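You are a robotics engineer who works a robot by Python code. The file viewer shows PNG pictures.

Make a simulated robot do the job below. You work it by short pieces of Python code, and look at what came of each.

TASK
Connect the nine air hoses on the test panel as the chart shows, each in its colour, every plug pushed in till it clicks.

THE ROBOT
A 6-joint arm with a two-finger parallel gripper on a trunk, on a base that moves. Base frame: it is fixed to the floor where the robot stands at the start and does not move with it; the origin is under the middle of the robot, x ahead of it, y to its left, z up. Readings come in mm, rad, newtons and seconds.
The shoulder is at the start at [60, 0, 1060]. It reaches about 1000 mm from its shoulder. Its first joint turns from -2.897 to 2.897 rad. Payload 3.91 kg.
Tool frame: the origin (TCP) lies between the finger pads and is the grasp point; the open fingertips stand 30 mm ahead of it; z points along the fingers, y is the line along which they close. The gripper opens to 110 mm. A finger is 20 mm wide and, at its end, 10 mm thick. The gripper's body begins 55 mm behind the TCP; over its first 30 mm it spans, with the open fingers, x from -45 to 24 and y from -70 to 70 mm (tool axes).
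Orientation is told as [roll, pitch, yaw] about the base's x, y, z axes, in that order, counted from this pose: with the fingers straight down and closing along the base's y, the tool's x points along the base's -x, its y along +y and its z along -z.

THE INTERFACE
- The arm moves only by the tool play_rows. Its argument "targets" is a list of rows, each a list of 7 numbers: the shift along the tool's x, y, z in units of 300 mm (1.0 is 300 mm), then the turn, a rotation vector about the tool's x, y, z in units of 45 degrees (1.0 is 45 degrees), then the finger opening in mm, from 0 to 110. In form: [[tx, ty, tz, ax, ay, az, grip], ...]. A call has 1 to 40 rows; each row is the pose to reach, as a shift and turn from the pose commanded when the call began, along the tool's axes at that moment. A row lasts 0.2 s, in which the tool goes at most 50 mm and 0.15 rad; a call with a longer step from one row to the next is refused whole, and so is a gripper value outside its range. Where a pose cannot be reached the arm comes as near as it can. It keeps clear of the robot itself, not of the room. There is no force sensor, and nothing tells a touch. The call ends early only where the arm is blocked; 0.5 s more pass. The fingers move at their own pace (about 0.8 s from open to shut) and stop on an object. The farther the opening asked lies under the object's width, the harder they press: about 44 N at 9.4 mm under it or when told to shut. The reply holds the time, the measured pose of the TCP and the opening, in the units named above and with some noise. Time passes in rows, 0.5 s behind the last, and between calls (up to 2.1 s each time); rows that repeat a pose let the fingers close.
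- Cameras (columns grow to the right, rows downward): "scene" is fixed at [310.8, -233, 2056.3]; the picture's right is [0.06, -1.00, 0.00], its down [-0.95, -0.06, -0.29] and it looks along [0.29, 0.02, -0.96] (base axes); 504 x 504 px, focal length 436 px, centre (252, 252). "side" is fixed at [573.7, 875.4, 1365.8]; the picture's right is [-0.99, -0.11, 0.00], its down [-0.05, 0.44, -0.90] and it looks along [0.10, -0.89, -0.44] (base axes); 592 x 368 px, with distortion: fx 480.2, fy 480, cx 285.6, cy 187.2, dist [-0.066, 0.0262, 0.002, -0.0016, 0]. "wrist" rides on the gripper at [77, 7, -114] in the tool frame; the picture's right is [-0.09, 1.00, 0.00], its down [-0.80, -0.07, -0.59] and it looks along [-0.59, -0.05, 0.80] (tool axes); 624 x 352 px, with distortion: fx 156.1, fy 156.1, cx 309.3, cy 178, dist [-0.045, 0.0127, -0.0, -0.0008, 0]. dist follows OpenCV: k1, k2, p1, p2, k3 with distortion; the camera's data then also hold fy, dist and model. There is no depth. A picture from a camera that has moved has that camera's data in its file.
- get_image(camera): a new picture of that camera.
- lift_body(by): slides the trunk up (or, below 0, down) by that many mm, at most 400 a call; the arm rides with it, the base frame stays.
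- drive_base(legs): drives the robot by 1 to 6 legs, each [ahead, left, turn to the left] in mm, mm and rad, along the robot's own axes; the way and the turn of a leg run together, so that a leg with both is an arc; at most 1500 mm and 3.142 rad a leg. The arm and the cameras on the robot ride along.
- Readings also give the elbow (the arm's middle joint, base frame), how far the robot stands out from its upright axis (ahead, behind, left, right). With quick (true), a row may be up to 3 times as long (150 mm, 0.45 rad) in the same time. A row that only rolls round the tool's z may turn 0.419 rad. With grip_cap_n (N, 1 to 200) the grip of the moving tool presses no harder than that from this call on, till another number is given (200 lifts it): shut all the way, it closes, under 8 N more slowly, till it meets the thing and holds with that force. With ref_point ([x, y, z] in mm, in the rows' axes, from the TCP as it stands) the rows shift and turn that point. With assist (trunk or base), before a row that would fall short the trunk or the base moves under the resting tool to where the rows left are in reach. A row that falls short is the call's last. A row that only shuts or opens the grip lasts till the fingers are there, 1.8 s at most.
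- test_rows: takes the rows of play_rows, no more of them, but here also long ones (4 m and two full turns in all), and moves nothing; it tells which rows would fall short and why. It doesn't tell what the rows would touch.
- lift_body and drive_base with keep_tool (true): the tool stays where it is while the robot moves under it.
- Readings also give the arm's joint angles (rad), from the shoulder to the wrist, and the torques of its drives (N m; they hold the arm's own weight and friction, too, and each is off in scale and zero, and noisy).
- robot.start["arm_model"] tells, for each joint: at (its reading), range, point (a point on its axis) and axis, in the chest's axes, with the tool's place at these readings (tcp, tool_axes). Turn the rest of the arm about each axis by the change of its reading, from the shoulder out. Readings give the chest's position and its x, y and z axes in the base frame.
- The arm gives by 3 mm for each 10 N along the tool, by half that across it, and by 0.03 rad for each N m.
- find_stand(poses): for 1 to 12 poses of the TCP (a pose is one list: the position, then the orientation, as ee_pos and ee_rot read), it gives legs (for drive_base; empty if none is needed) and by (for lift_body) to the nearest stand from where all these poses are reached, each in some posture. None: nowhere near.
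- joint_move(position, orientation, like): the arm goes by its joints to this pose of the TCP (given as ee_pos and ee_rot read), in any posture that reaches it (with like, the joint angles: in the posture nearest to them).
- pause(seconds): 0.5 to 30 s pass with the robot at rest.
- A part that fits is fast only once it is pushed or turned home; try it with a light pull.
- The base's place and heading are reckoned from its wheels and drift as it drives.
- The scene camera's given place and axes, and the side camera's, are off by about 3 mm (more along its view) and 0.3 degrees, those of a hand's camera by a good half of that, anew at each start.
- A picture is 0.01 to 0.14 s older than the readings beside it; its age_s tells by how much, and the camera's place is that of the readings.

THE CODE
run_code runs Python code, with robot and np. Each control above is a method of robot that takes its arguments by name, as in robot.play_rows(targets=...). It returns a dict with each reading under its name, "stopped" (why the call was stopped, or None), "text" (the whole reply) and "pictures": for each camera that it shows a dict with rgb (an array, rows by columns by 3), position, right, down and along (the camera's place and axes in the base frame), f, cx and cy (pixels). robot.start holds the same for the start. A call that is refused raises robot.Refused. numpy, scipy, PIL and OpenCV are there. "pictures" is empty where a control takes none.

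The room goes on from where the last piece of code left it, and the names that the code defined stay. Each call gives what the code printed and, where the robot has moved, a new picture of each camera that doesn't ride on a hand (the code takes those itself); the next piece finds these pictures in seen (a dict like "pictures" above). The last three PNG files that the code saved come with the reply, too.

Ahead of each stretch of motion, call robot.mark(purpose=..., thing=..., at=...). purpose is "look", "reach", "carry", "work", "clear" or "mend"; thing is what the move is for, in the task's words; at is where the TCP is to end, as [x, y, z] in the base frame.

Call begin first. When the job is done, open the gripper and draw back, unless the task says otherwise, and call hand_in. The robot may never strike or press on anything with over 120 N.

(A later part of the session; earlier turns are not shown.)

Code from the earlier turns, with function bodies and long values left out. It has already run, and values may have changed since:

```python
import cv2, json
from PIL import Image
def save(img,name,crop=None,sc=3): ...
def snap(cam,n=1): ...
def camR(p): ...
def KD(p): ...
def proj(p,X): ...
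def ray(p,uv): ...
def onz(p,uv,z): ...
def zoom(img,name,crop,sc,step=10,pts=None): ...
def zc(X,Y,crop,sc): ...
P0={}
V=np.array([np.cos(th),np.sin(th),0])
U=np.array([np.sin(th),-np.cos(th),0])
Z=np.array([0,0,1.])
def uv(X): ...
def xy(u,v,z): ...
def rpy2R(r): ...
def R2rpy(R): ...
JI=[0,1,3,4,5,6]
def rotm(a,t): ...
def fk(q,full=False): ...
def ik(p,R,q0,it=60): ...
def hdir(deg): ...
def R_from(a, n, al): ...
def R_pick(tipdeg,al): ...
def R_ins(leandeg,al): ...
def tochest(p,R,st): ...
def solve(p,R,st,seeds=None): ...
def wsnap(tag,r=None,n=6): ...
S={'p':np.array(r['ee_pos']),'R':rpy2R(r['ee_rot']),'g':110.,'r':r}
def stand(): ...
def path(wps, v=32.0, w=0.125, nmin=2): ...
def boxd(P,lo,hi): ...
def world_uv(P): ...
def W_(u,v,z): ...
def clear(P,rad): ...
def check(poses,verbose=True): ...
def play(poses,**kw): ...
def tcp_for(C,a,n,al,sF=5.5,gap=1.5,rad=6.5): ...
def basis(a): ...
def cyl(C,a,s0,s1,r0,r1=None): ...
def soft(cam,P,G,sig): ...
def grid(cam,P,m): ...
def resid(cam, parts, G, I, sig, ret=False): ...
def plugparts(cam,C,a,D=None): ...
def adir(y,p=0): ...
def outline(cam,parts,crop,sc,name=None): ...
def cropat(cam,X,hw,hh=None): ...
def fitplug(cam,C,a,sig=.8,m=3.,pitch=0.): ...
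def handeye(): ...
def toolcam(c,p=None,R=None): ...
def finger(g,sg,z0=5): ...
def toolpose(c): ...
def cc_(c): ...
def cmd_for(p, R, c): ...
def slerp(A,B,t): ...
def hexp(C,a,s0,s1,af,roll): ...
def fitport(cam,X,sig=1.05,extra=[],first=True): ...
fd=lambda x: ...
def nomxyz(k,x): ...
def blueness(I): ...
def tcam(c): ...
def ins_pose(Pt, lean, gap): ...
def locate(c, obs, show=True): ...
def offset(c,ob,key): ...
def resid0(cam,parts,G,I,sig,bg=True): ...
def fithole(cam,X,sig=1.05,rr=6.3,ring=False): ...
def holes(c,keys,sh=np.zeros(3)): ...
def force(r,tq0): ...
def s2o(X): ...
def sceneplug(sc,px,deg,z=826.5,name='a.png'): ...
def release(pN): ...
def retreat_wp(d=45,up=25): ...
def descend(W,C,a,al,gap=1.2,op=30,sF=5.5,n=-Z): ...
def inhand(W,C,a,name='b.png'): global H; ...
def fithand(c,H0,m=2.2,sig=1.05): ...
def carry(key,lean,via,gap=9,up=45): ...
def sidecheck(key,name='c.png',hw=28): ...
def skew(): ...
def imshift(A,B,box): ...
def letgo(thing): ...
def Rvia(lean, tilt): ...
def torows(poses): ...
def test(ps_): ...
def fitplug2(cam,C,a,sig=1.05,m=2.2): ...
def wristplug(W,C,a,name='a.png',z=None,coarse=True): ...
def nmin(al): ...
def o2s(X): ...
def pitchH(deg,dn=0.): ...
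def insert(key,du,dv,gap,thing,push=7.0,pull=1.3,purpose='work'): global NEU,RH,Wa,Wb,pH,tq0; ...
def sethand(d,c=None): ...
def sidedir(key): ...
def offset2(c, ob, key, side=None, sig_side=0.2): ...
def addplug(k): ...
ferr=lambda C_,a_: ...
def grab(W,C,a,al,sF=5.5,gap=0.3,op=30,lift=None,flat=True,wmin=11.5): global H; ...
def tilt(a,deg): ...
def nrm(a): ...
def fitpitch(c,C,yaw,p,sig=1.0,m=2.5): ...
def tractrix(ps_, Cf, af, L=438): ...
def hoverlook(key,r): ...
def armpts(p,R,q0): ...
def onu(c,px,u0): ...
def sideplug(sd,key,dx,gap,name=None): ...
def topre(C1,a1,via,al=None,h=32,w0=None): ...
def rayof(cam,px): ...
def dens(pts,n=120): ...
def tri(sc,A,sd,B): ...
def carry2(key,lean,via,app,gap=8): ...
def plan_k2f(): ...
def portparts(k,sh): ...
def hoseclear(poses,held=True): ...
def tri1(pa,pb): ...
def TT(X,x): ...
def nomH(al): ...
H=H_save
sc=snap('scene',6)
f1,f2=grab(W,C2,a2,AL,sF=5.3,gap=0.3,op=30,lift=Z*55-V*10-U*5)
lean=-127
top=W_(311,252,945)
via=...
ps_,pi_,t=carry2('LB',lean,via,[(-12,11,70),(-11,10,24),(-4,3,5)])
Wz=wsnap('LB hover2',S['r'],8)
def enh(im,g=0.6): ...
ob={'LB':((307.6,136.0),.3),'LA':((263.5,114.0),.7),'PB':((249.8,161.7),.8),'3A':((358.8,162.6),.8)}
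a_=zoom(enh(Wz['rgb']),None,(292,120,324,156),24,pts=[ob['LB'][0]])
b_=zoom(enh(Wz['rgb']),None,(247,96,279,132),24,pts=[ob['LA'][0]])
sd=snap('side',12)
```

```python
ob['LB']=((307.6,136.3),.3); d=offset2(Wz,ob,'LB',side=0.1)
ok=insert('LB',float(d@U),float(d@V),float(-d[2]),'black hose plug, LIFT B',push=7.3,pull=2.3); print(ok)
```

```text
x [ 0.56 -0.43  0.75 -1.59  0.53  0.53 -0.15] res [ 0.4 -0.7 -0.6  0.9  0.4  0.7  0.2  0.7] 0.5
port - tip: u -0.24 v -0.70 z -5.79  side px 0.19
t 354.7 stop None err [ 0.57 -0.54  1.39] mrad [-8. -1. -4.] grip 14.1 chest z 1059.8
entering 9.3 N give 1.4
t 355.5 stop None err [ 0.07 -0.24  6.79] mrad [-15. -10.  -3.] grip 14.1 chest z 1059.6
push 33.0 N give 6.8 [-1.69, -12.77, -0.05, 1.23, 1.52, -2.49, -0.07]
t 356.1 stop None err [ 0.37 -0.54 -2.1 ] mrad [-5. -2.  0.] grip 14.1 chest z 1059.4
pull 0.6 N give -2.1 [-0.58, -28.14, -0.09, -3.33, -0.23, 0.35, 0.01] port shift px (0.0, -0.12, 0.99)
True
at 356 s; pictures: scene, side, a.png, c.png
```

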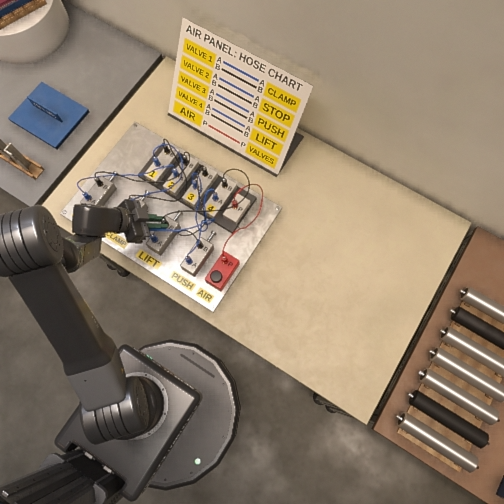

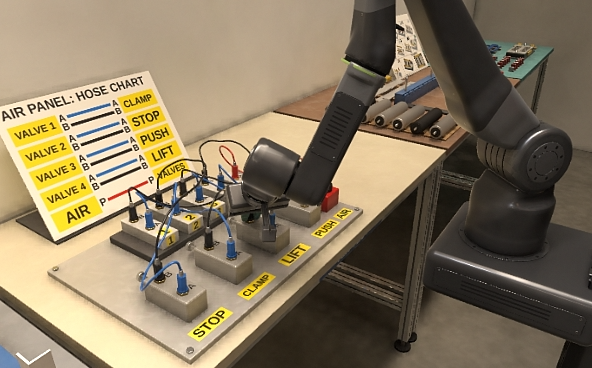

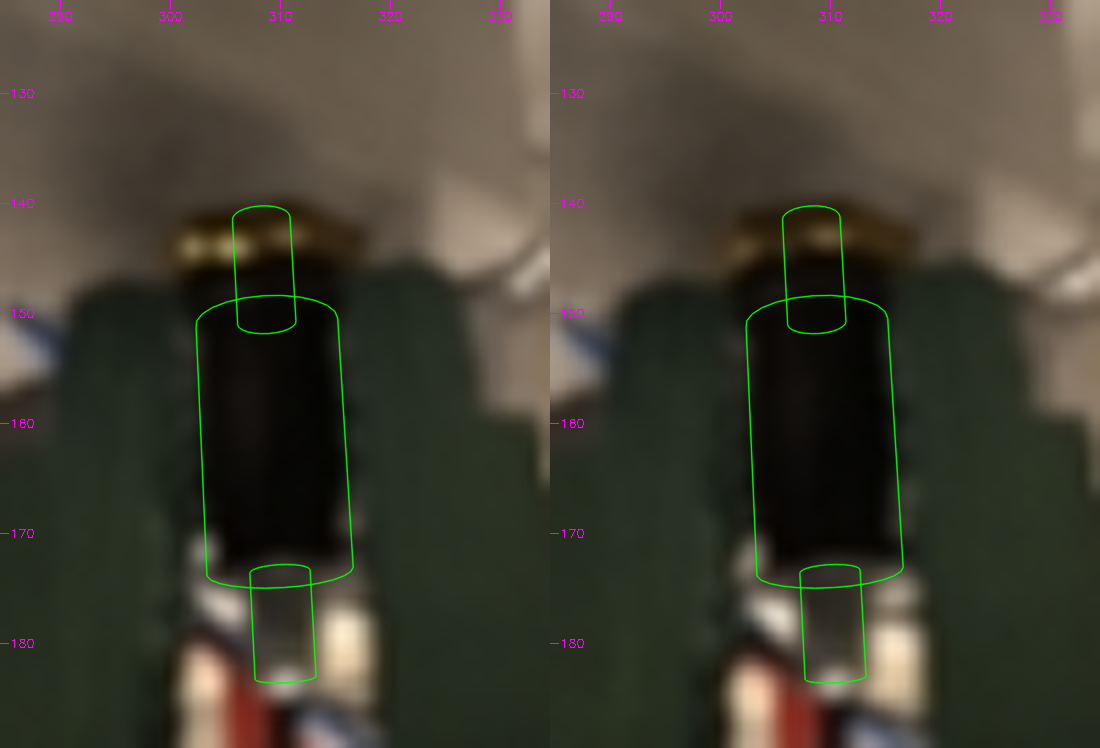

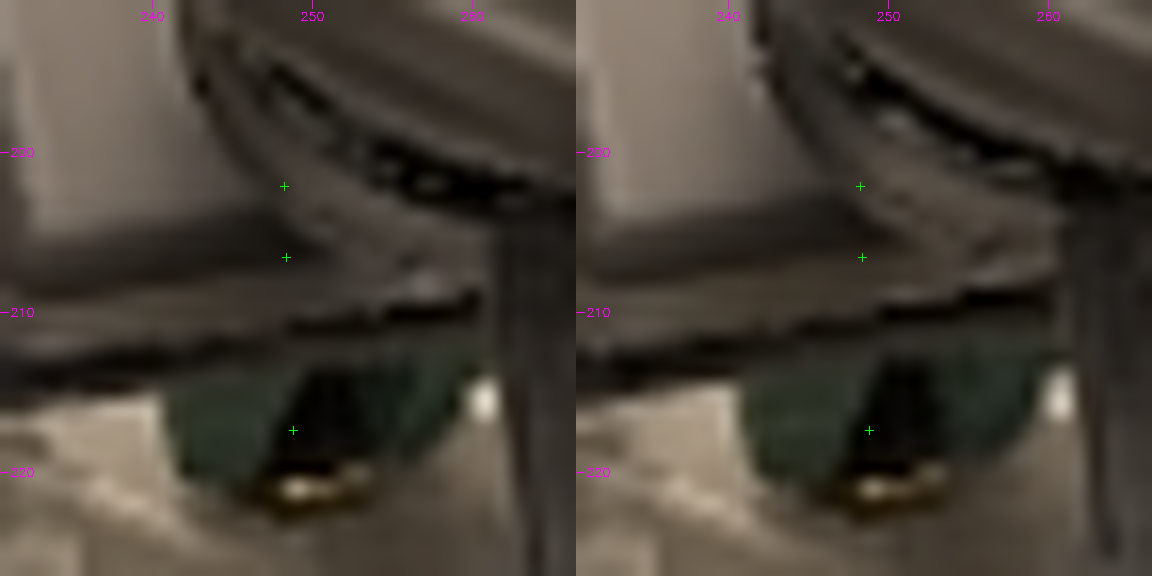

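```python
addplug('LB'); r=letgo('black hose plug, LIFT B')
R=S['R']; w0=retreat_wp(35,45)
print(world_uv(S['p']),world_uv(w0[0]), world_uv(stand()[0]))
for end in [(190,-90,1090),(170,-60,1100),(215,-110,1080)]:
    pe=W_(*end); ps_=path([w0,(W_((end[0]+205)/2,5,1050),R,36.),(pe,R,45.)]); check(ps_); test(ps_)
    q,A=armpts(pe,R,np.array(S['r']['joint angles'])[JI]); print(proj(sc,np.vstack([[pe],A[[0,5,7,9]]])).round().tolist())
hoseclear(ps_[2:],held=False)
Wq=wsnap('LB open',r,4); Image.fromarray(zoom(enh(Wq['rgb']),None,(230,90,390,200),8)).save('b.png')
```

```text
t 357.1 stop None err [ 0.47  0.56 -0.  ] mrad [-1.  3. -0.] grip 31.6 chest z 1059.8
[[223.06  39.13 906.21]] [[208.73  20.61 977.22]] [[ 461.08 -446.1  1057.8 ]]
rows 10 clear (26.2, 'hand', 'pCB', 0) jointmargin 0.55 maxdq 0.07 min|q5| 0.83 q [-1.2   0.4   1.85 -0.74  1.25  2.22]
every row is in reach
[[96.0, 233.0], [-3.0, 260.0], [-2.0, 326.0], [2.0, 230.0], [36.0, 231.0]]
rows 9 clear (27.2, 'hand', 'pCB', 0) jointmargin 0.55 maxdq 0.08 min|q5| 0.83 q [-1.15  0.45  1.74 -0.75  1.26  2.15]
every row is in reach
[[96.0, 217.0], [-4.0, 240.0], [-3.0, 310.0], [2.0, 211.0], [36.0, 214.0]]
rows 10 clear (26.7, 'hand', 'pCB', 0) jointmargin 0.55 maxdq 0.08 min|q5| 0.83 q [-1.23  0.36  1.95 -0.74  1.22  2.28]
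every row is in reach
[[101.0, 247.0], [3.0, 276.0], [2.0, 340.0], [8.0, 246.0], [41.0, 247.0]]
('k2', 'hand') (40, 0, [184.0, 81.0, 954.0])
('k2', 'arm') (132, 0, [142.0, 64.0, 952.0])
('b2', 'hand') (57, 0, [122.0, 24.0, 950.0])
('b2', 'arm') (111, 0, [120.0, 19.0, 949.0])
('b3', 'hand') (120, 0, [138.0, 150.0, 964.0])
('b3', 'arm') (181, 0, [-14.0, 6.0, 940.0])
('red', 'hand') (197, 0, [430.0, 81.0, 942.0])
('red', 'arm') (293, 0, [433.0, 73.0, 942.0])
('b1', 'hand') (20, 0, [228.0, 12.0, 935.0])
('b1', 'arm') (133, 0, [229.0, 7.0, 936.0])
('k3', 'hand') (66, 0, [123.0, 86.0, 986.0])
('k3', 'arm') (127, 0, [123.0, 86.0, 986.0])
at 357 s; pictures: scene, side, b.png
```

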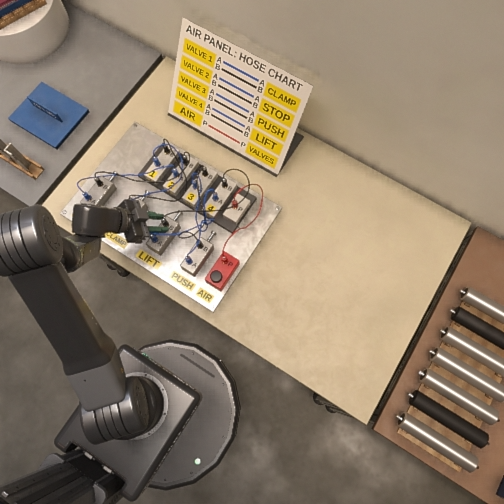

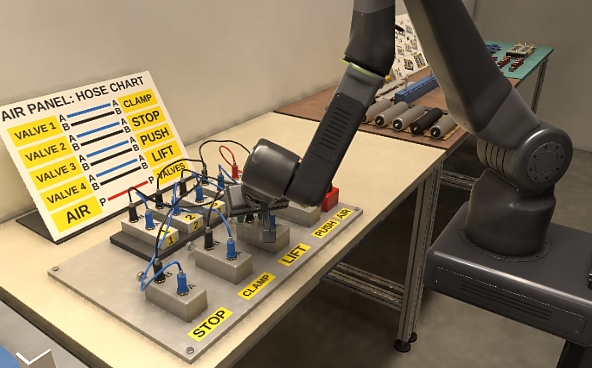

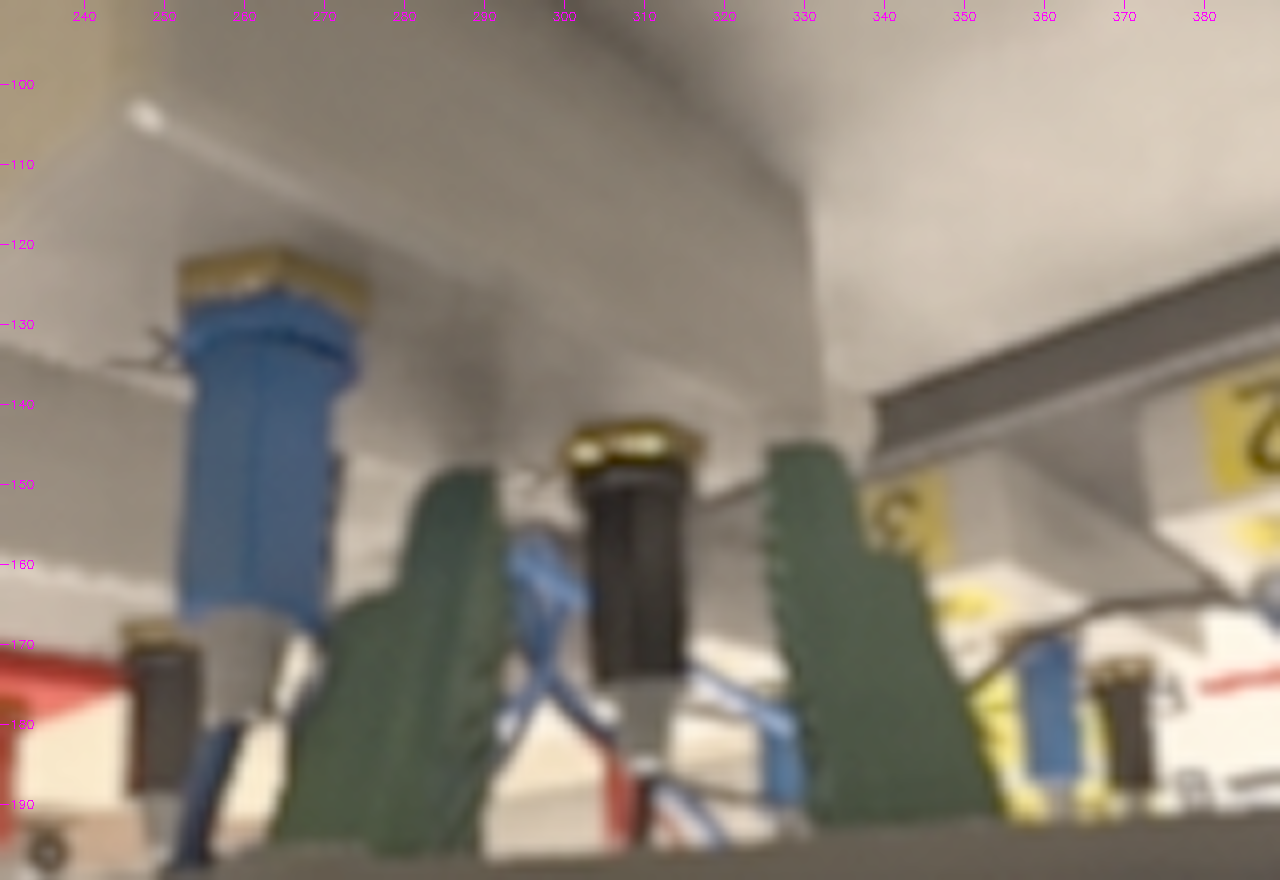

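```python
end=(215,-110,1080); pe=W_(*end); ps_=path([w0,(W_(207,0,1045),R,34.),(pe,R,60.)]); check(ps_)
if test(ps_):
    robot.mark(purpose='clear',thing='the finished panel',at=pe.round().tolist())
    r=play(ps_)
    sc=snap('scene',12); sd=snap('side',12); Wf=wsnap('final',r,8)
    Image.fromarray(zoom(sc['rgb'],None,(55,110,295,320),6)).save('a.png')
    Image.fromarray(zoom(sd['rgb'],None,(110,125,350,345),6)).save('b.png')
    Image.fromarray(cv2.resize(Wf['rgb'][::-1,::-1],None,fx=3,fy=3,interpolation=cv2.INTER_CUBIC)).save('c.png')
```

```text
rows 10 clear (26.2, 'hand', 'pCB', 0) jointmargin 0.55 maxdq 0.08 min|q5| 0.83 q [-1.23  0.36  1.95 -0.74  1.22  2.28]
every row is in reach
t 360.6 stop None err [-0.74 -0.94 -0.4 ] mrad [-1.  3.  5.] grip 60.1 chest z 1058.8
at 361 s; pictures: scene, side, a.png, b.png, c.png
```

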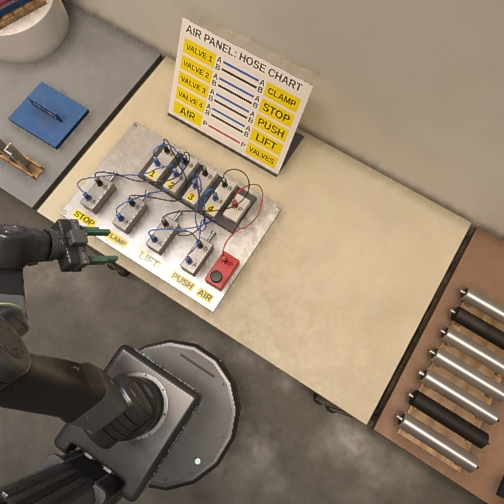

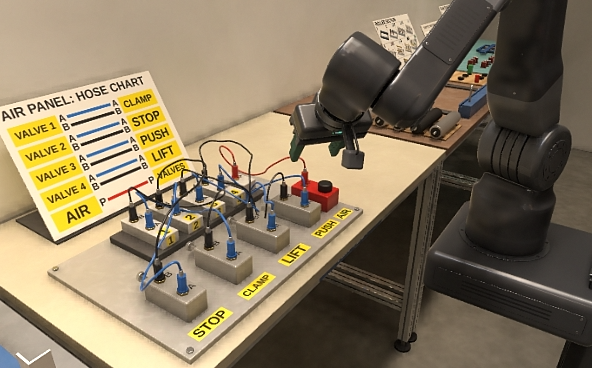

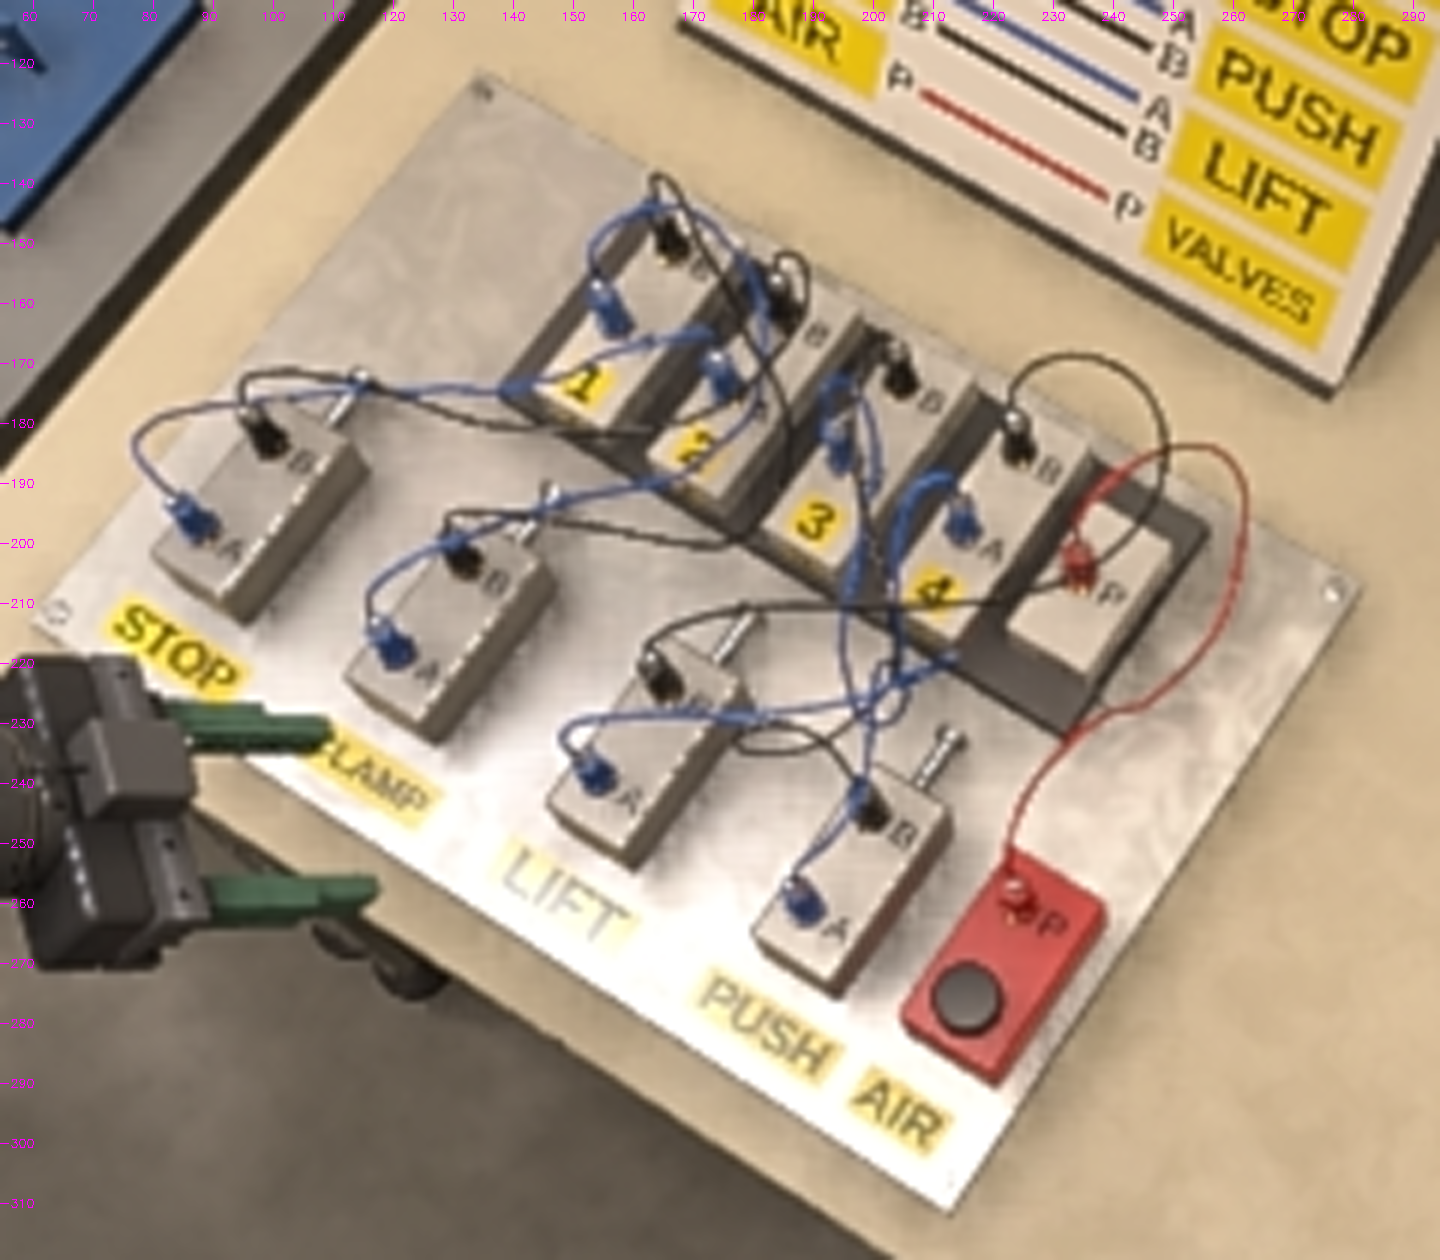

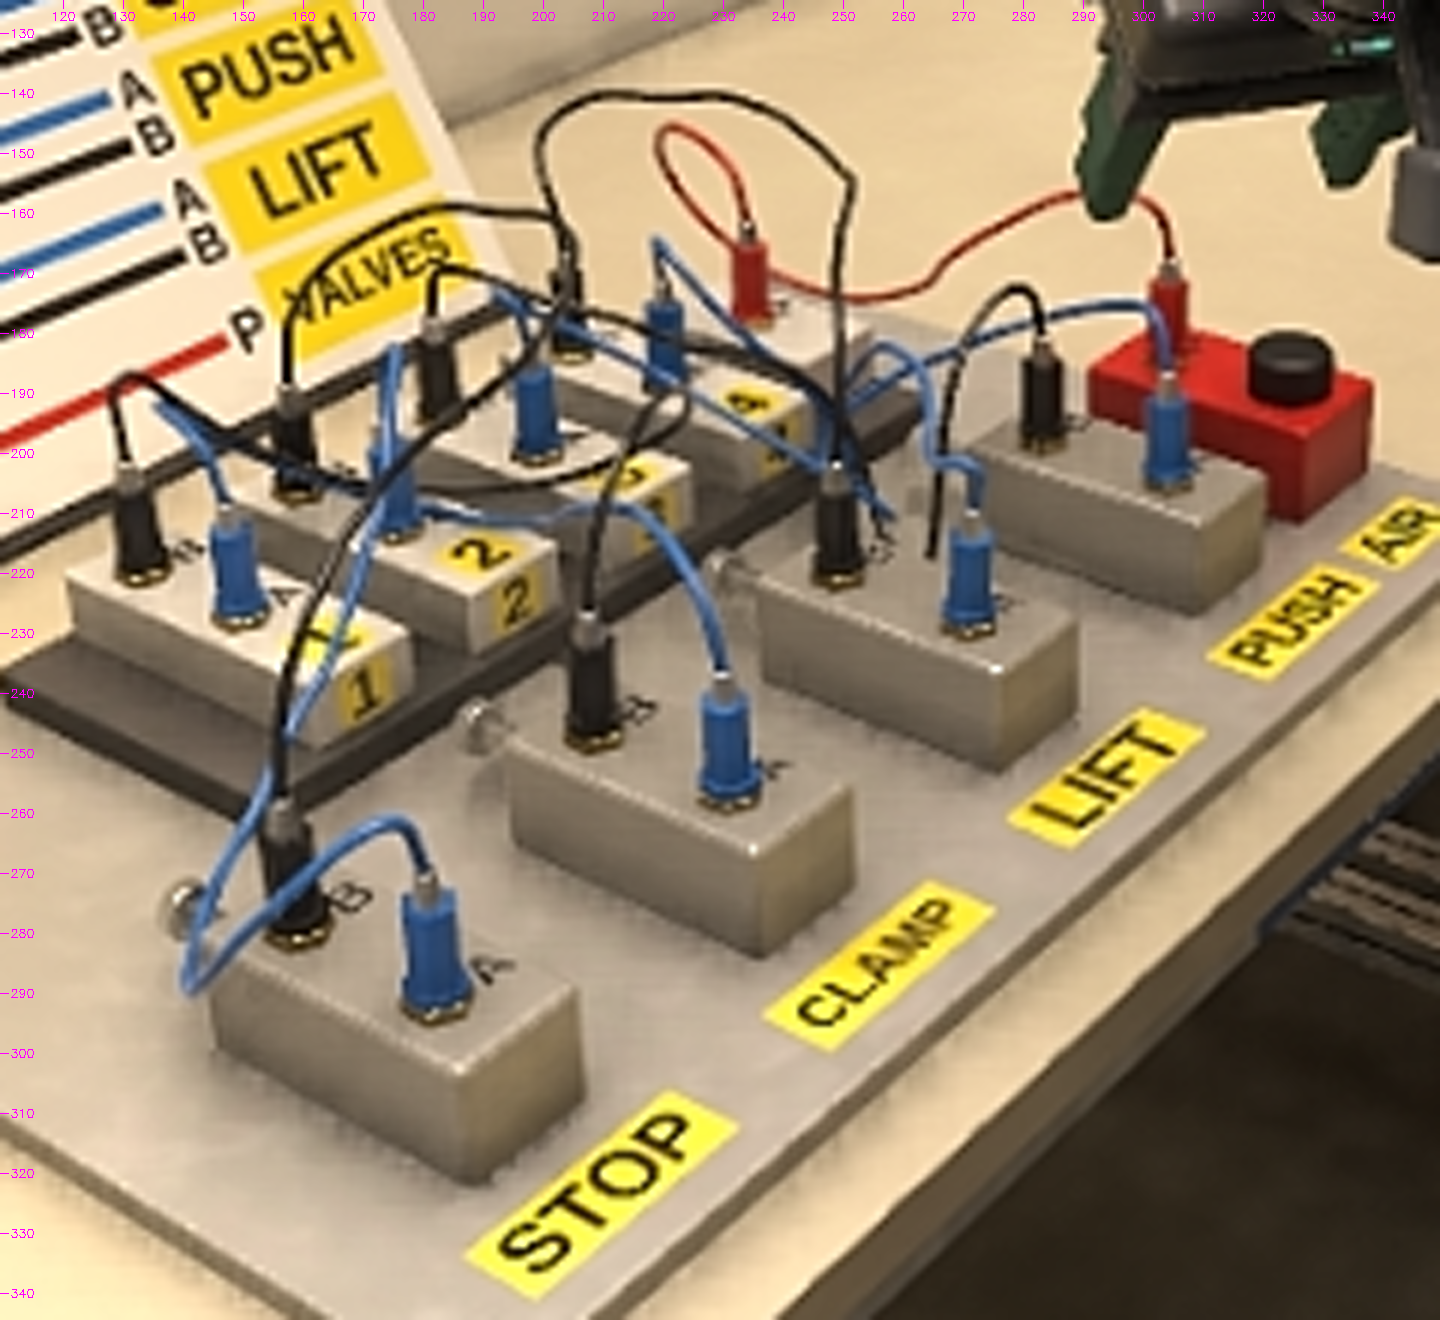

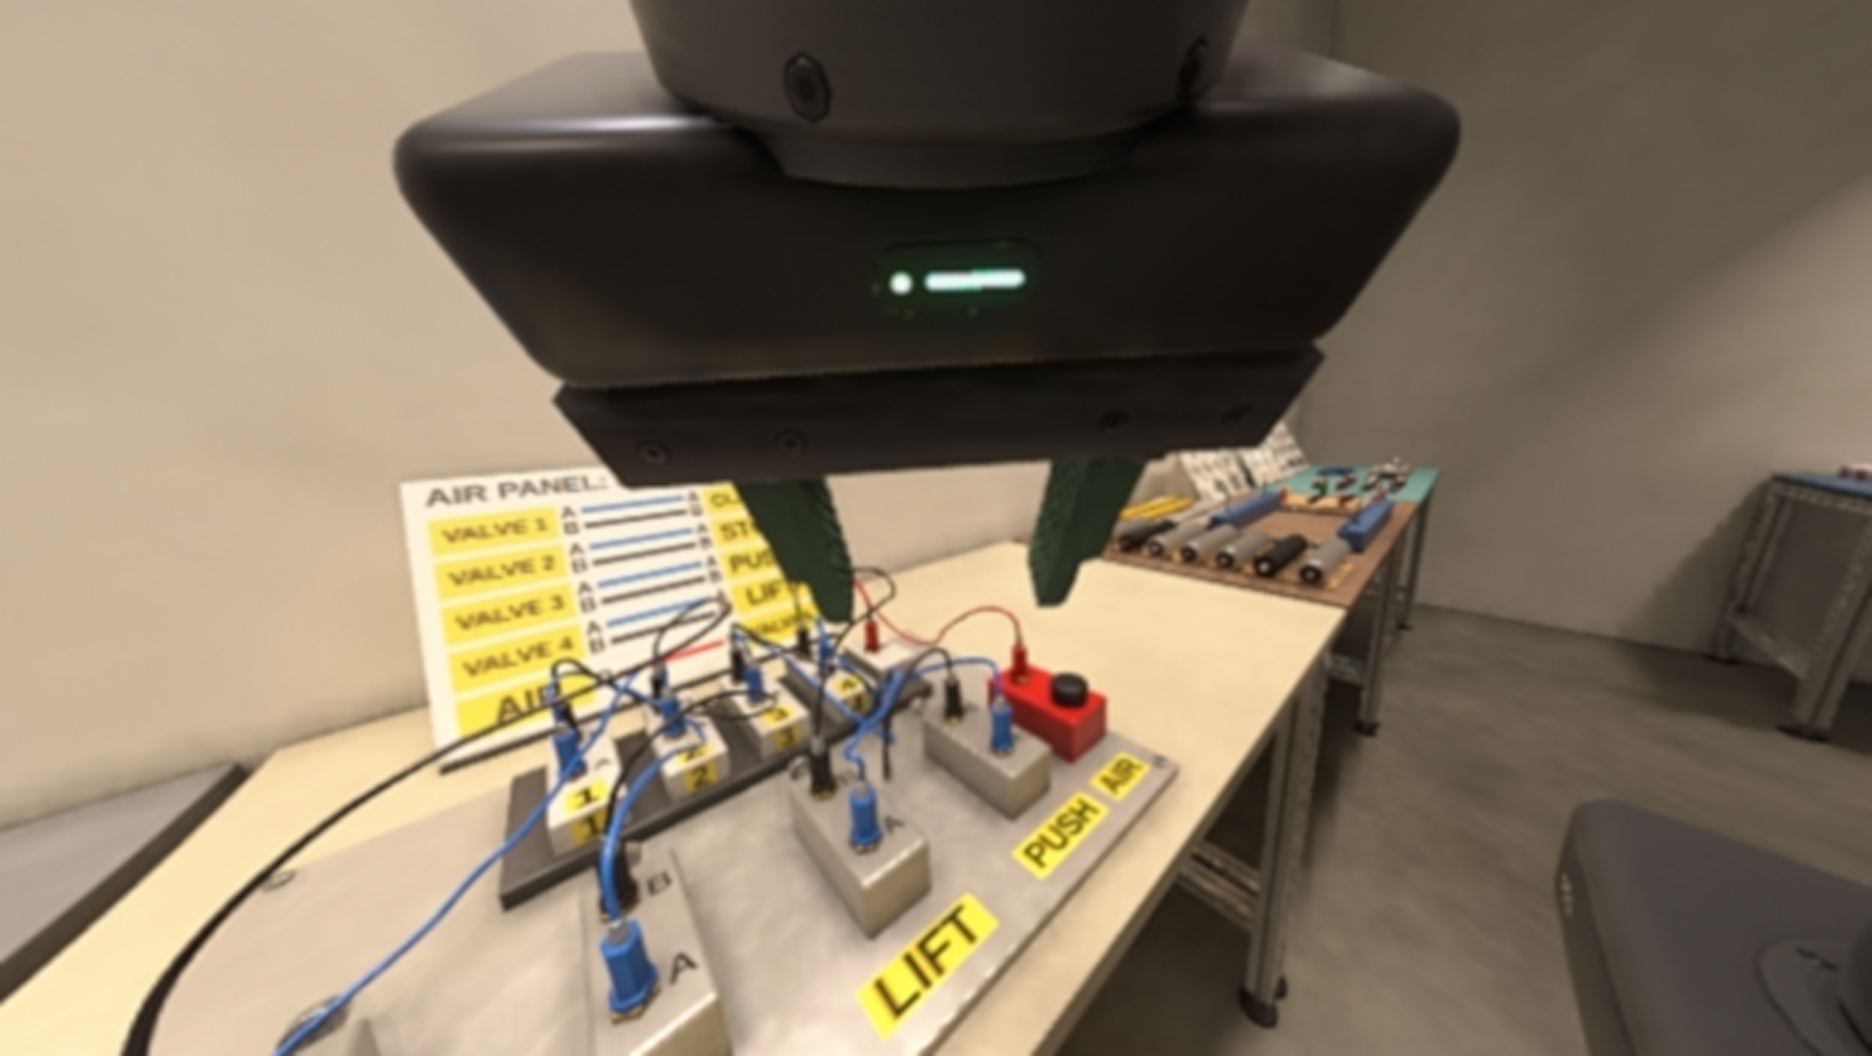

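```python
keys=['1A','1B','2A','2B','3A','3B','4A','4B','VP','CA','CB','SA','SB','PA','PB','LA','LB','AP']
tiles=[]
for k in keys:
    X=P0[k]; c0=proj(sd,X+Z*12)[0]; x0,y0=int(c0[0])-11,int(c0[1])-17
    t=cv2.resize(enh(sd['rgb'],.75)[y0:y0+34,x0:x0+22],None,fx=9,fy=9,interpolation=cv2.INTER_CUBIC).copy()
    for h in (0,26):
        u_=proj(sd,X+Z*h)[0]; yy=int((u_[1]-y0+.5)*9); cv2.line(t,(0,yy),(40,yy),(0,255,0),1); cv2.line(t,(158,yy),(198,yy),(0,255,0),1)
    cv2.putText(t,k,(3,20),0,.7,(255,0,255),2); tiles.append(t)
Image.fromarray(np.vstack([np.hstack(tiles[:9]),np.hstack(tiles[9:])])).save('a.png')
s0=robot.start['pictures']
Image.fromarray(cv2.resize(np.hstack([s0['scene']['rgb'],sc['rgb'].astype(np.uint8)]),None,fx=1.8,fy=1.8,interpolation=cv2.INTER_CUBIC)).save('b.png')
Image.fromarray(np.hstack([zoom(sd['rgb'],None,(0,60,200,250),4),zoom(s0['side']['rgb'],None,(0,60,200,250),4)])).save('c.png')
```

```text
at 361 s; pictures: a.png, b.png, c.png
```

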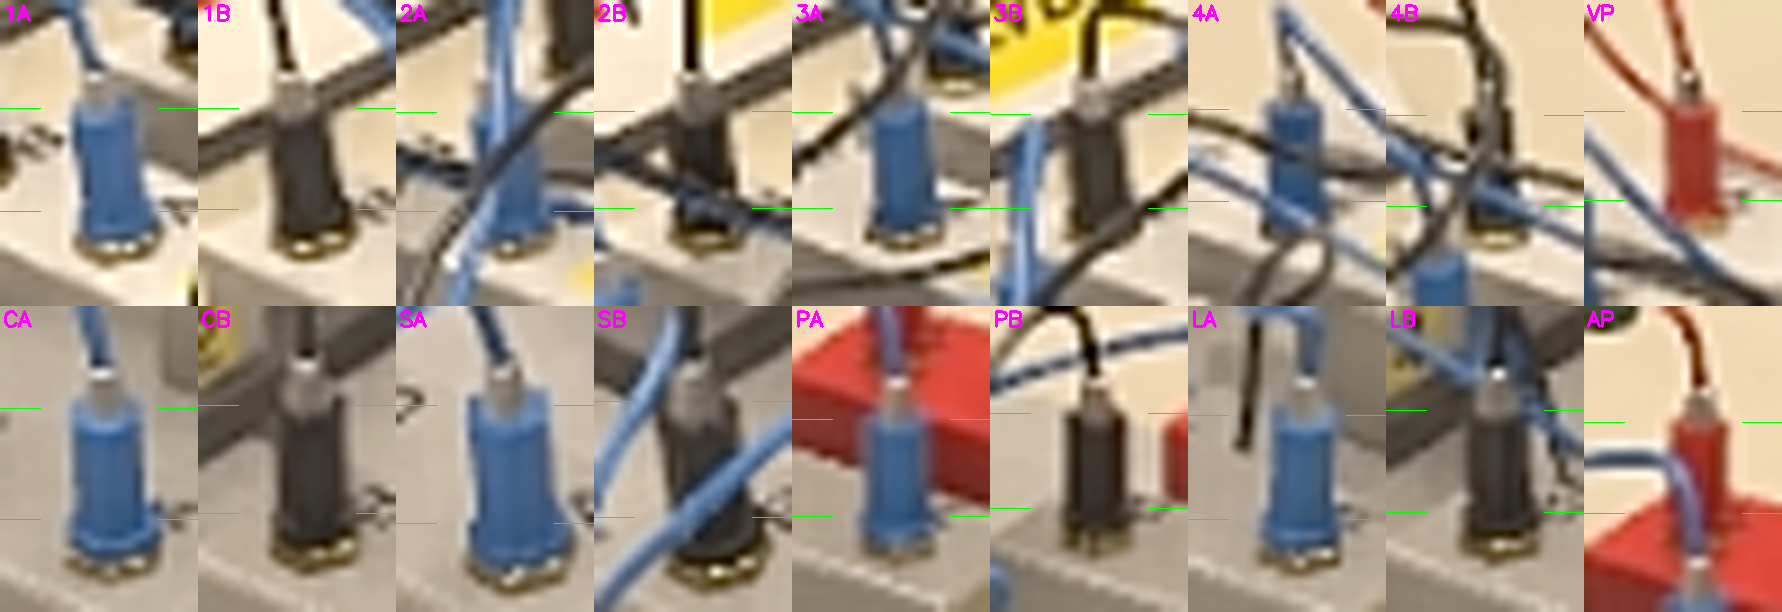

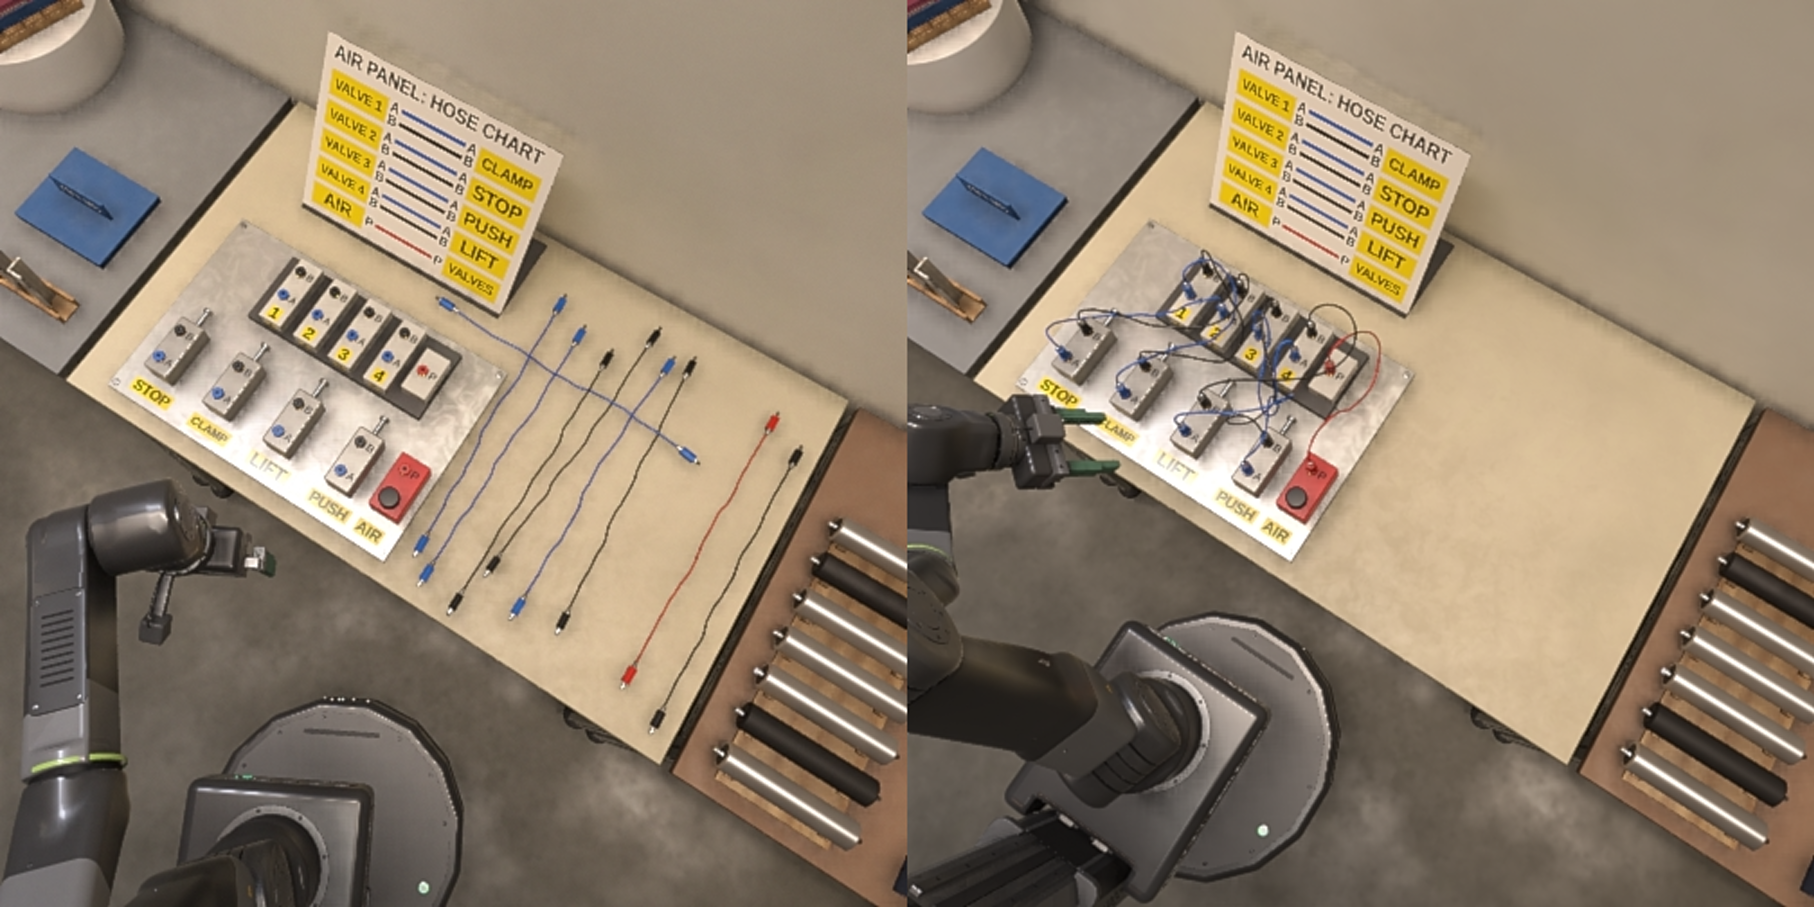

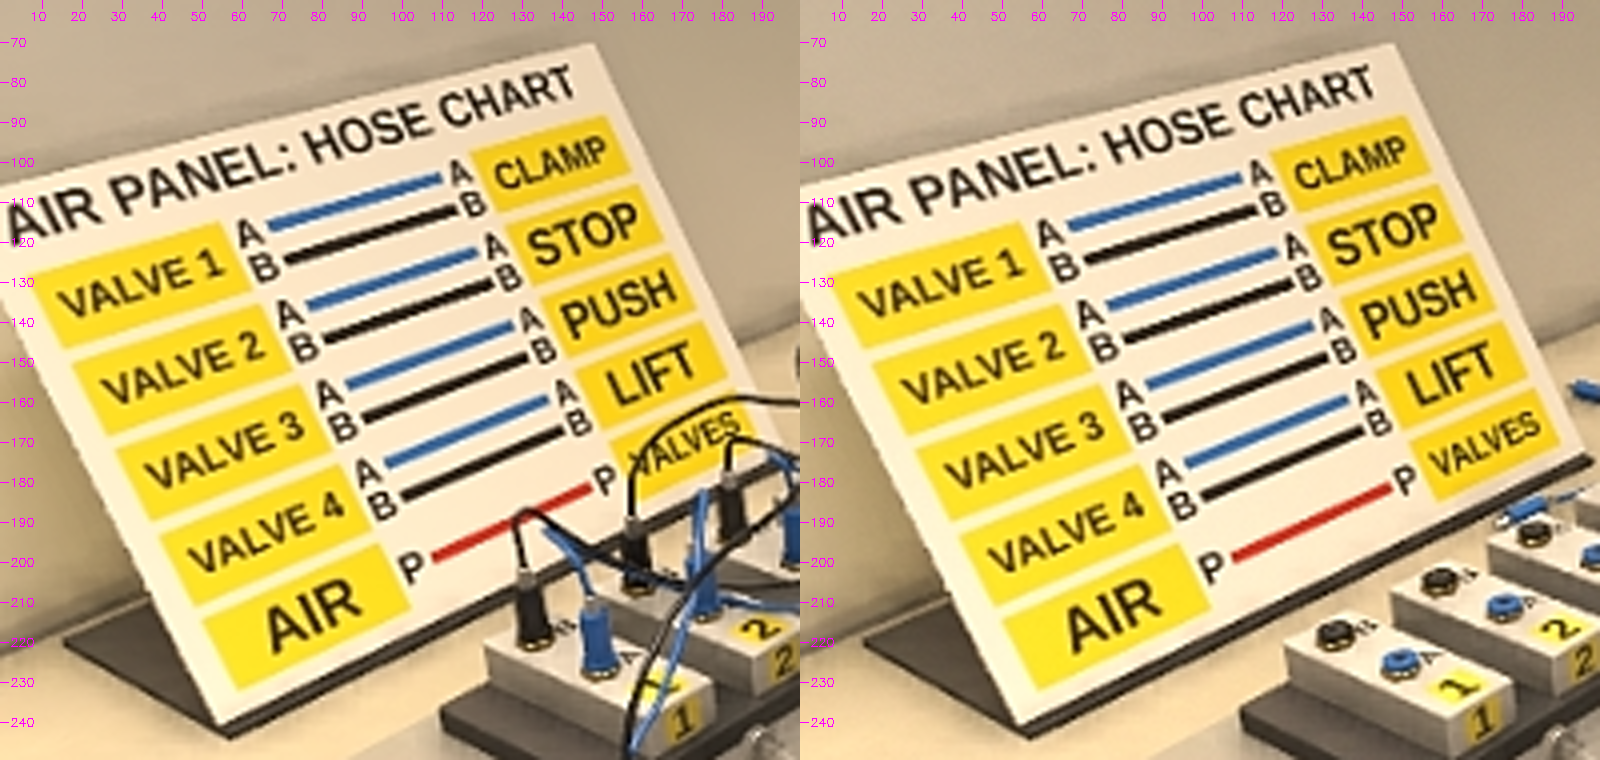

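Request:
hand_in()

```text
Handed in.
```

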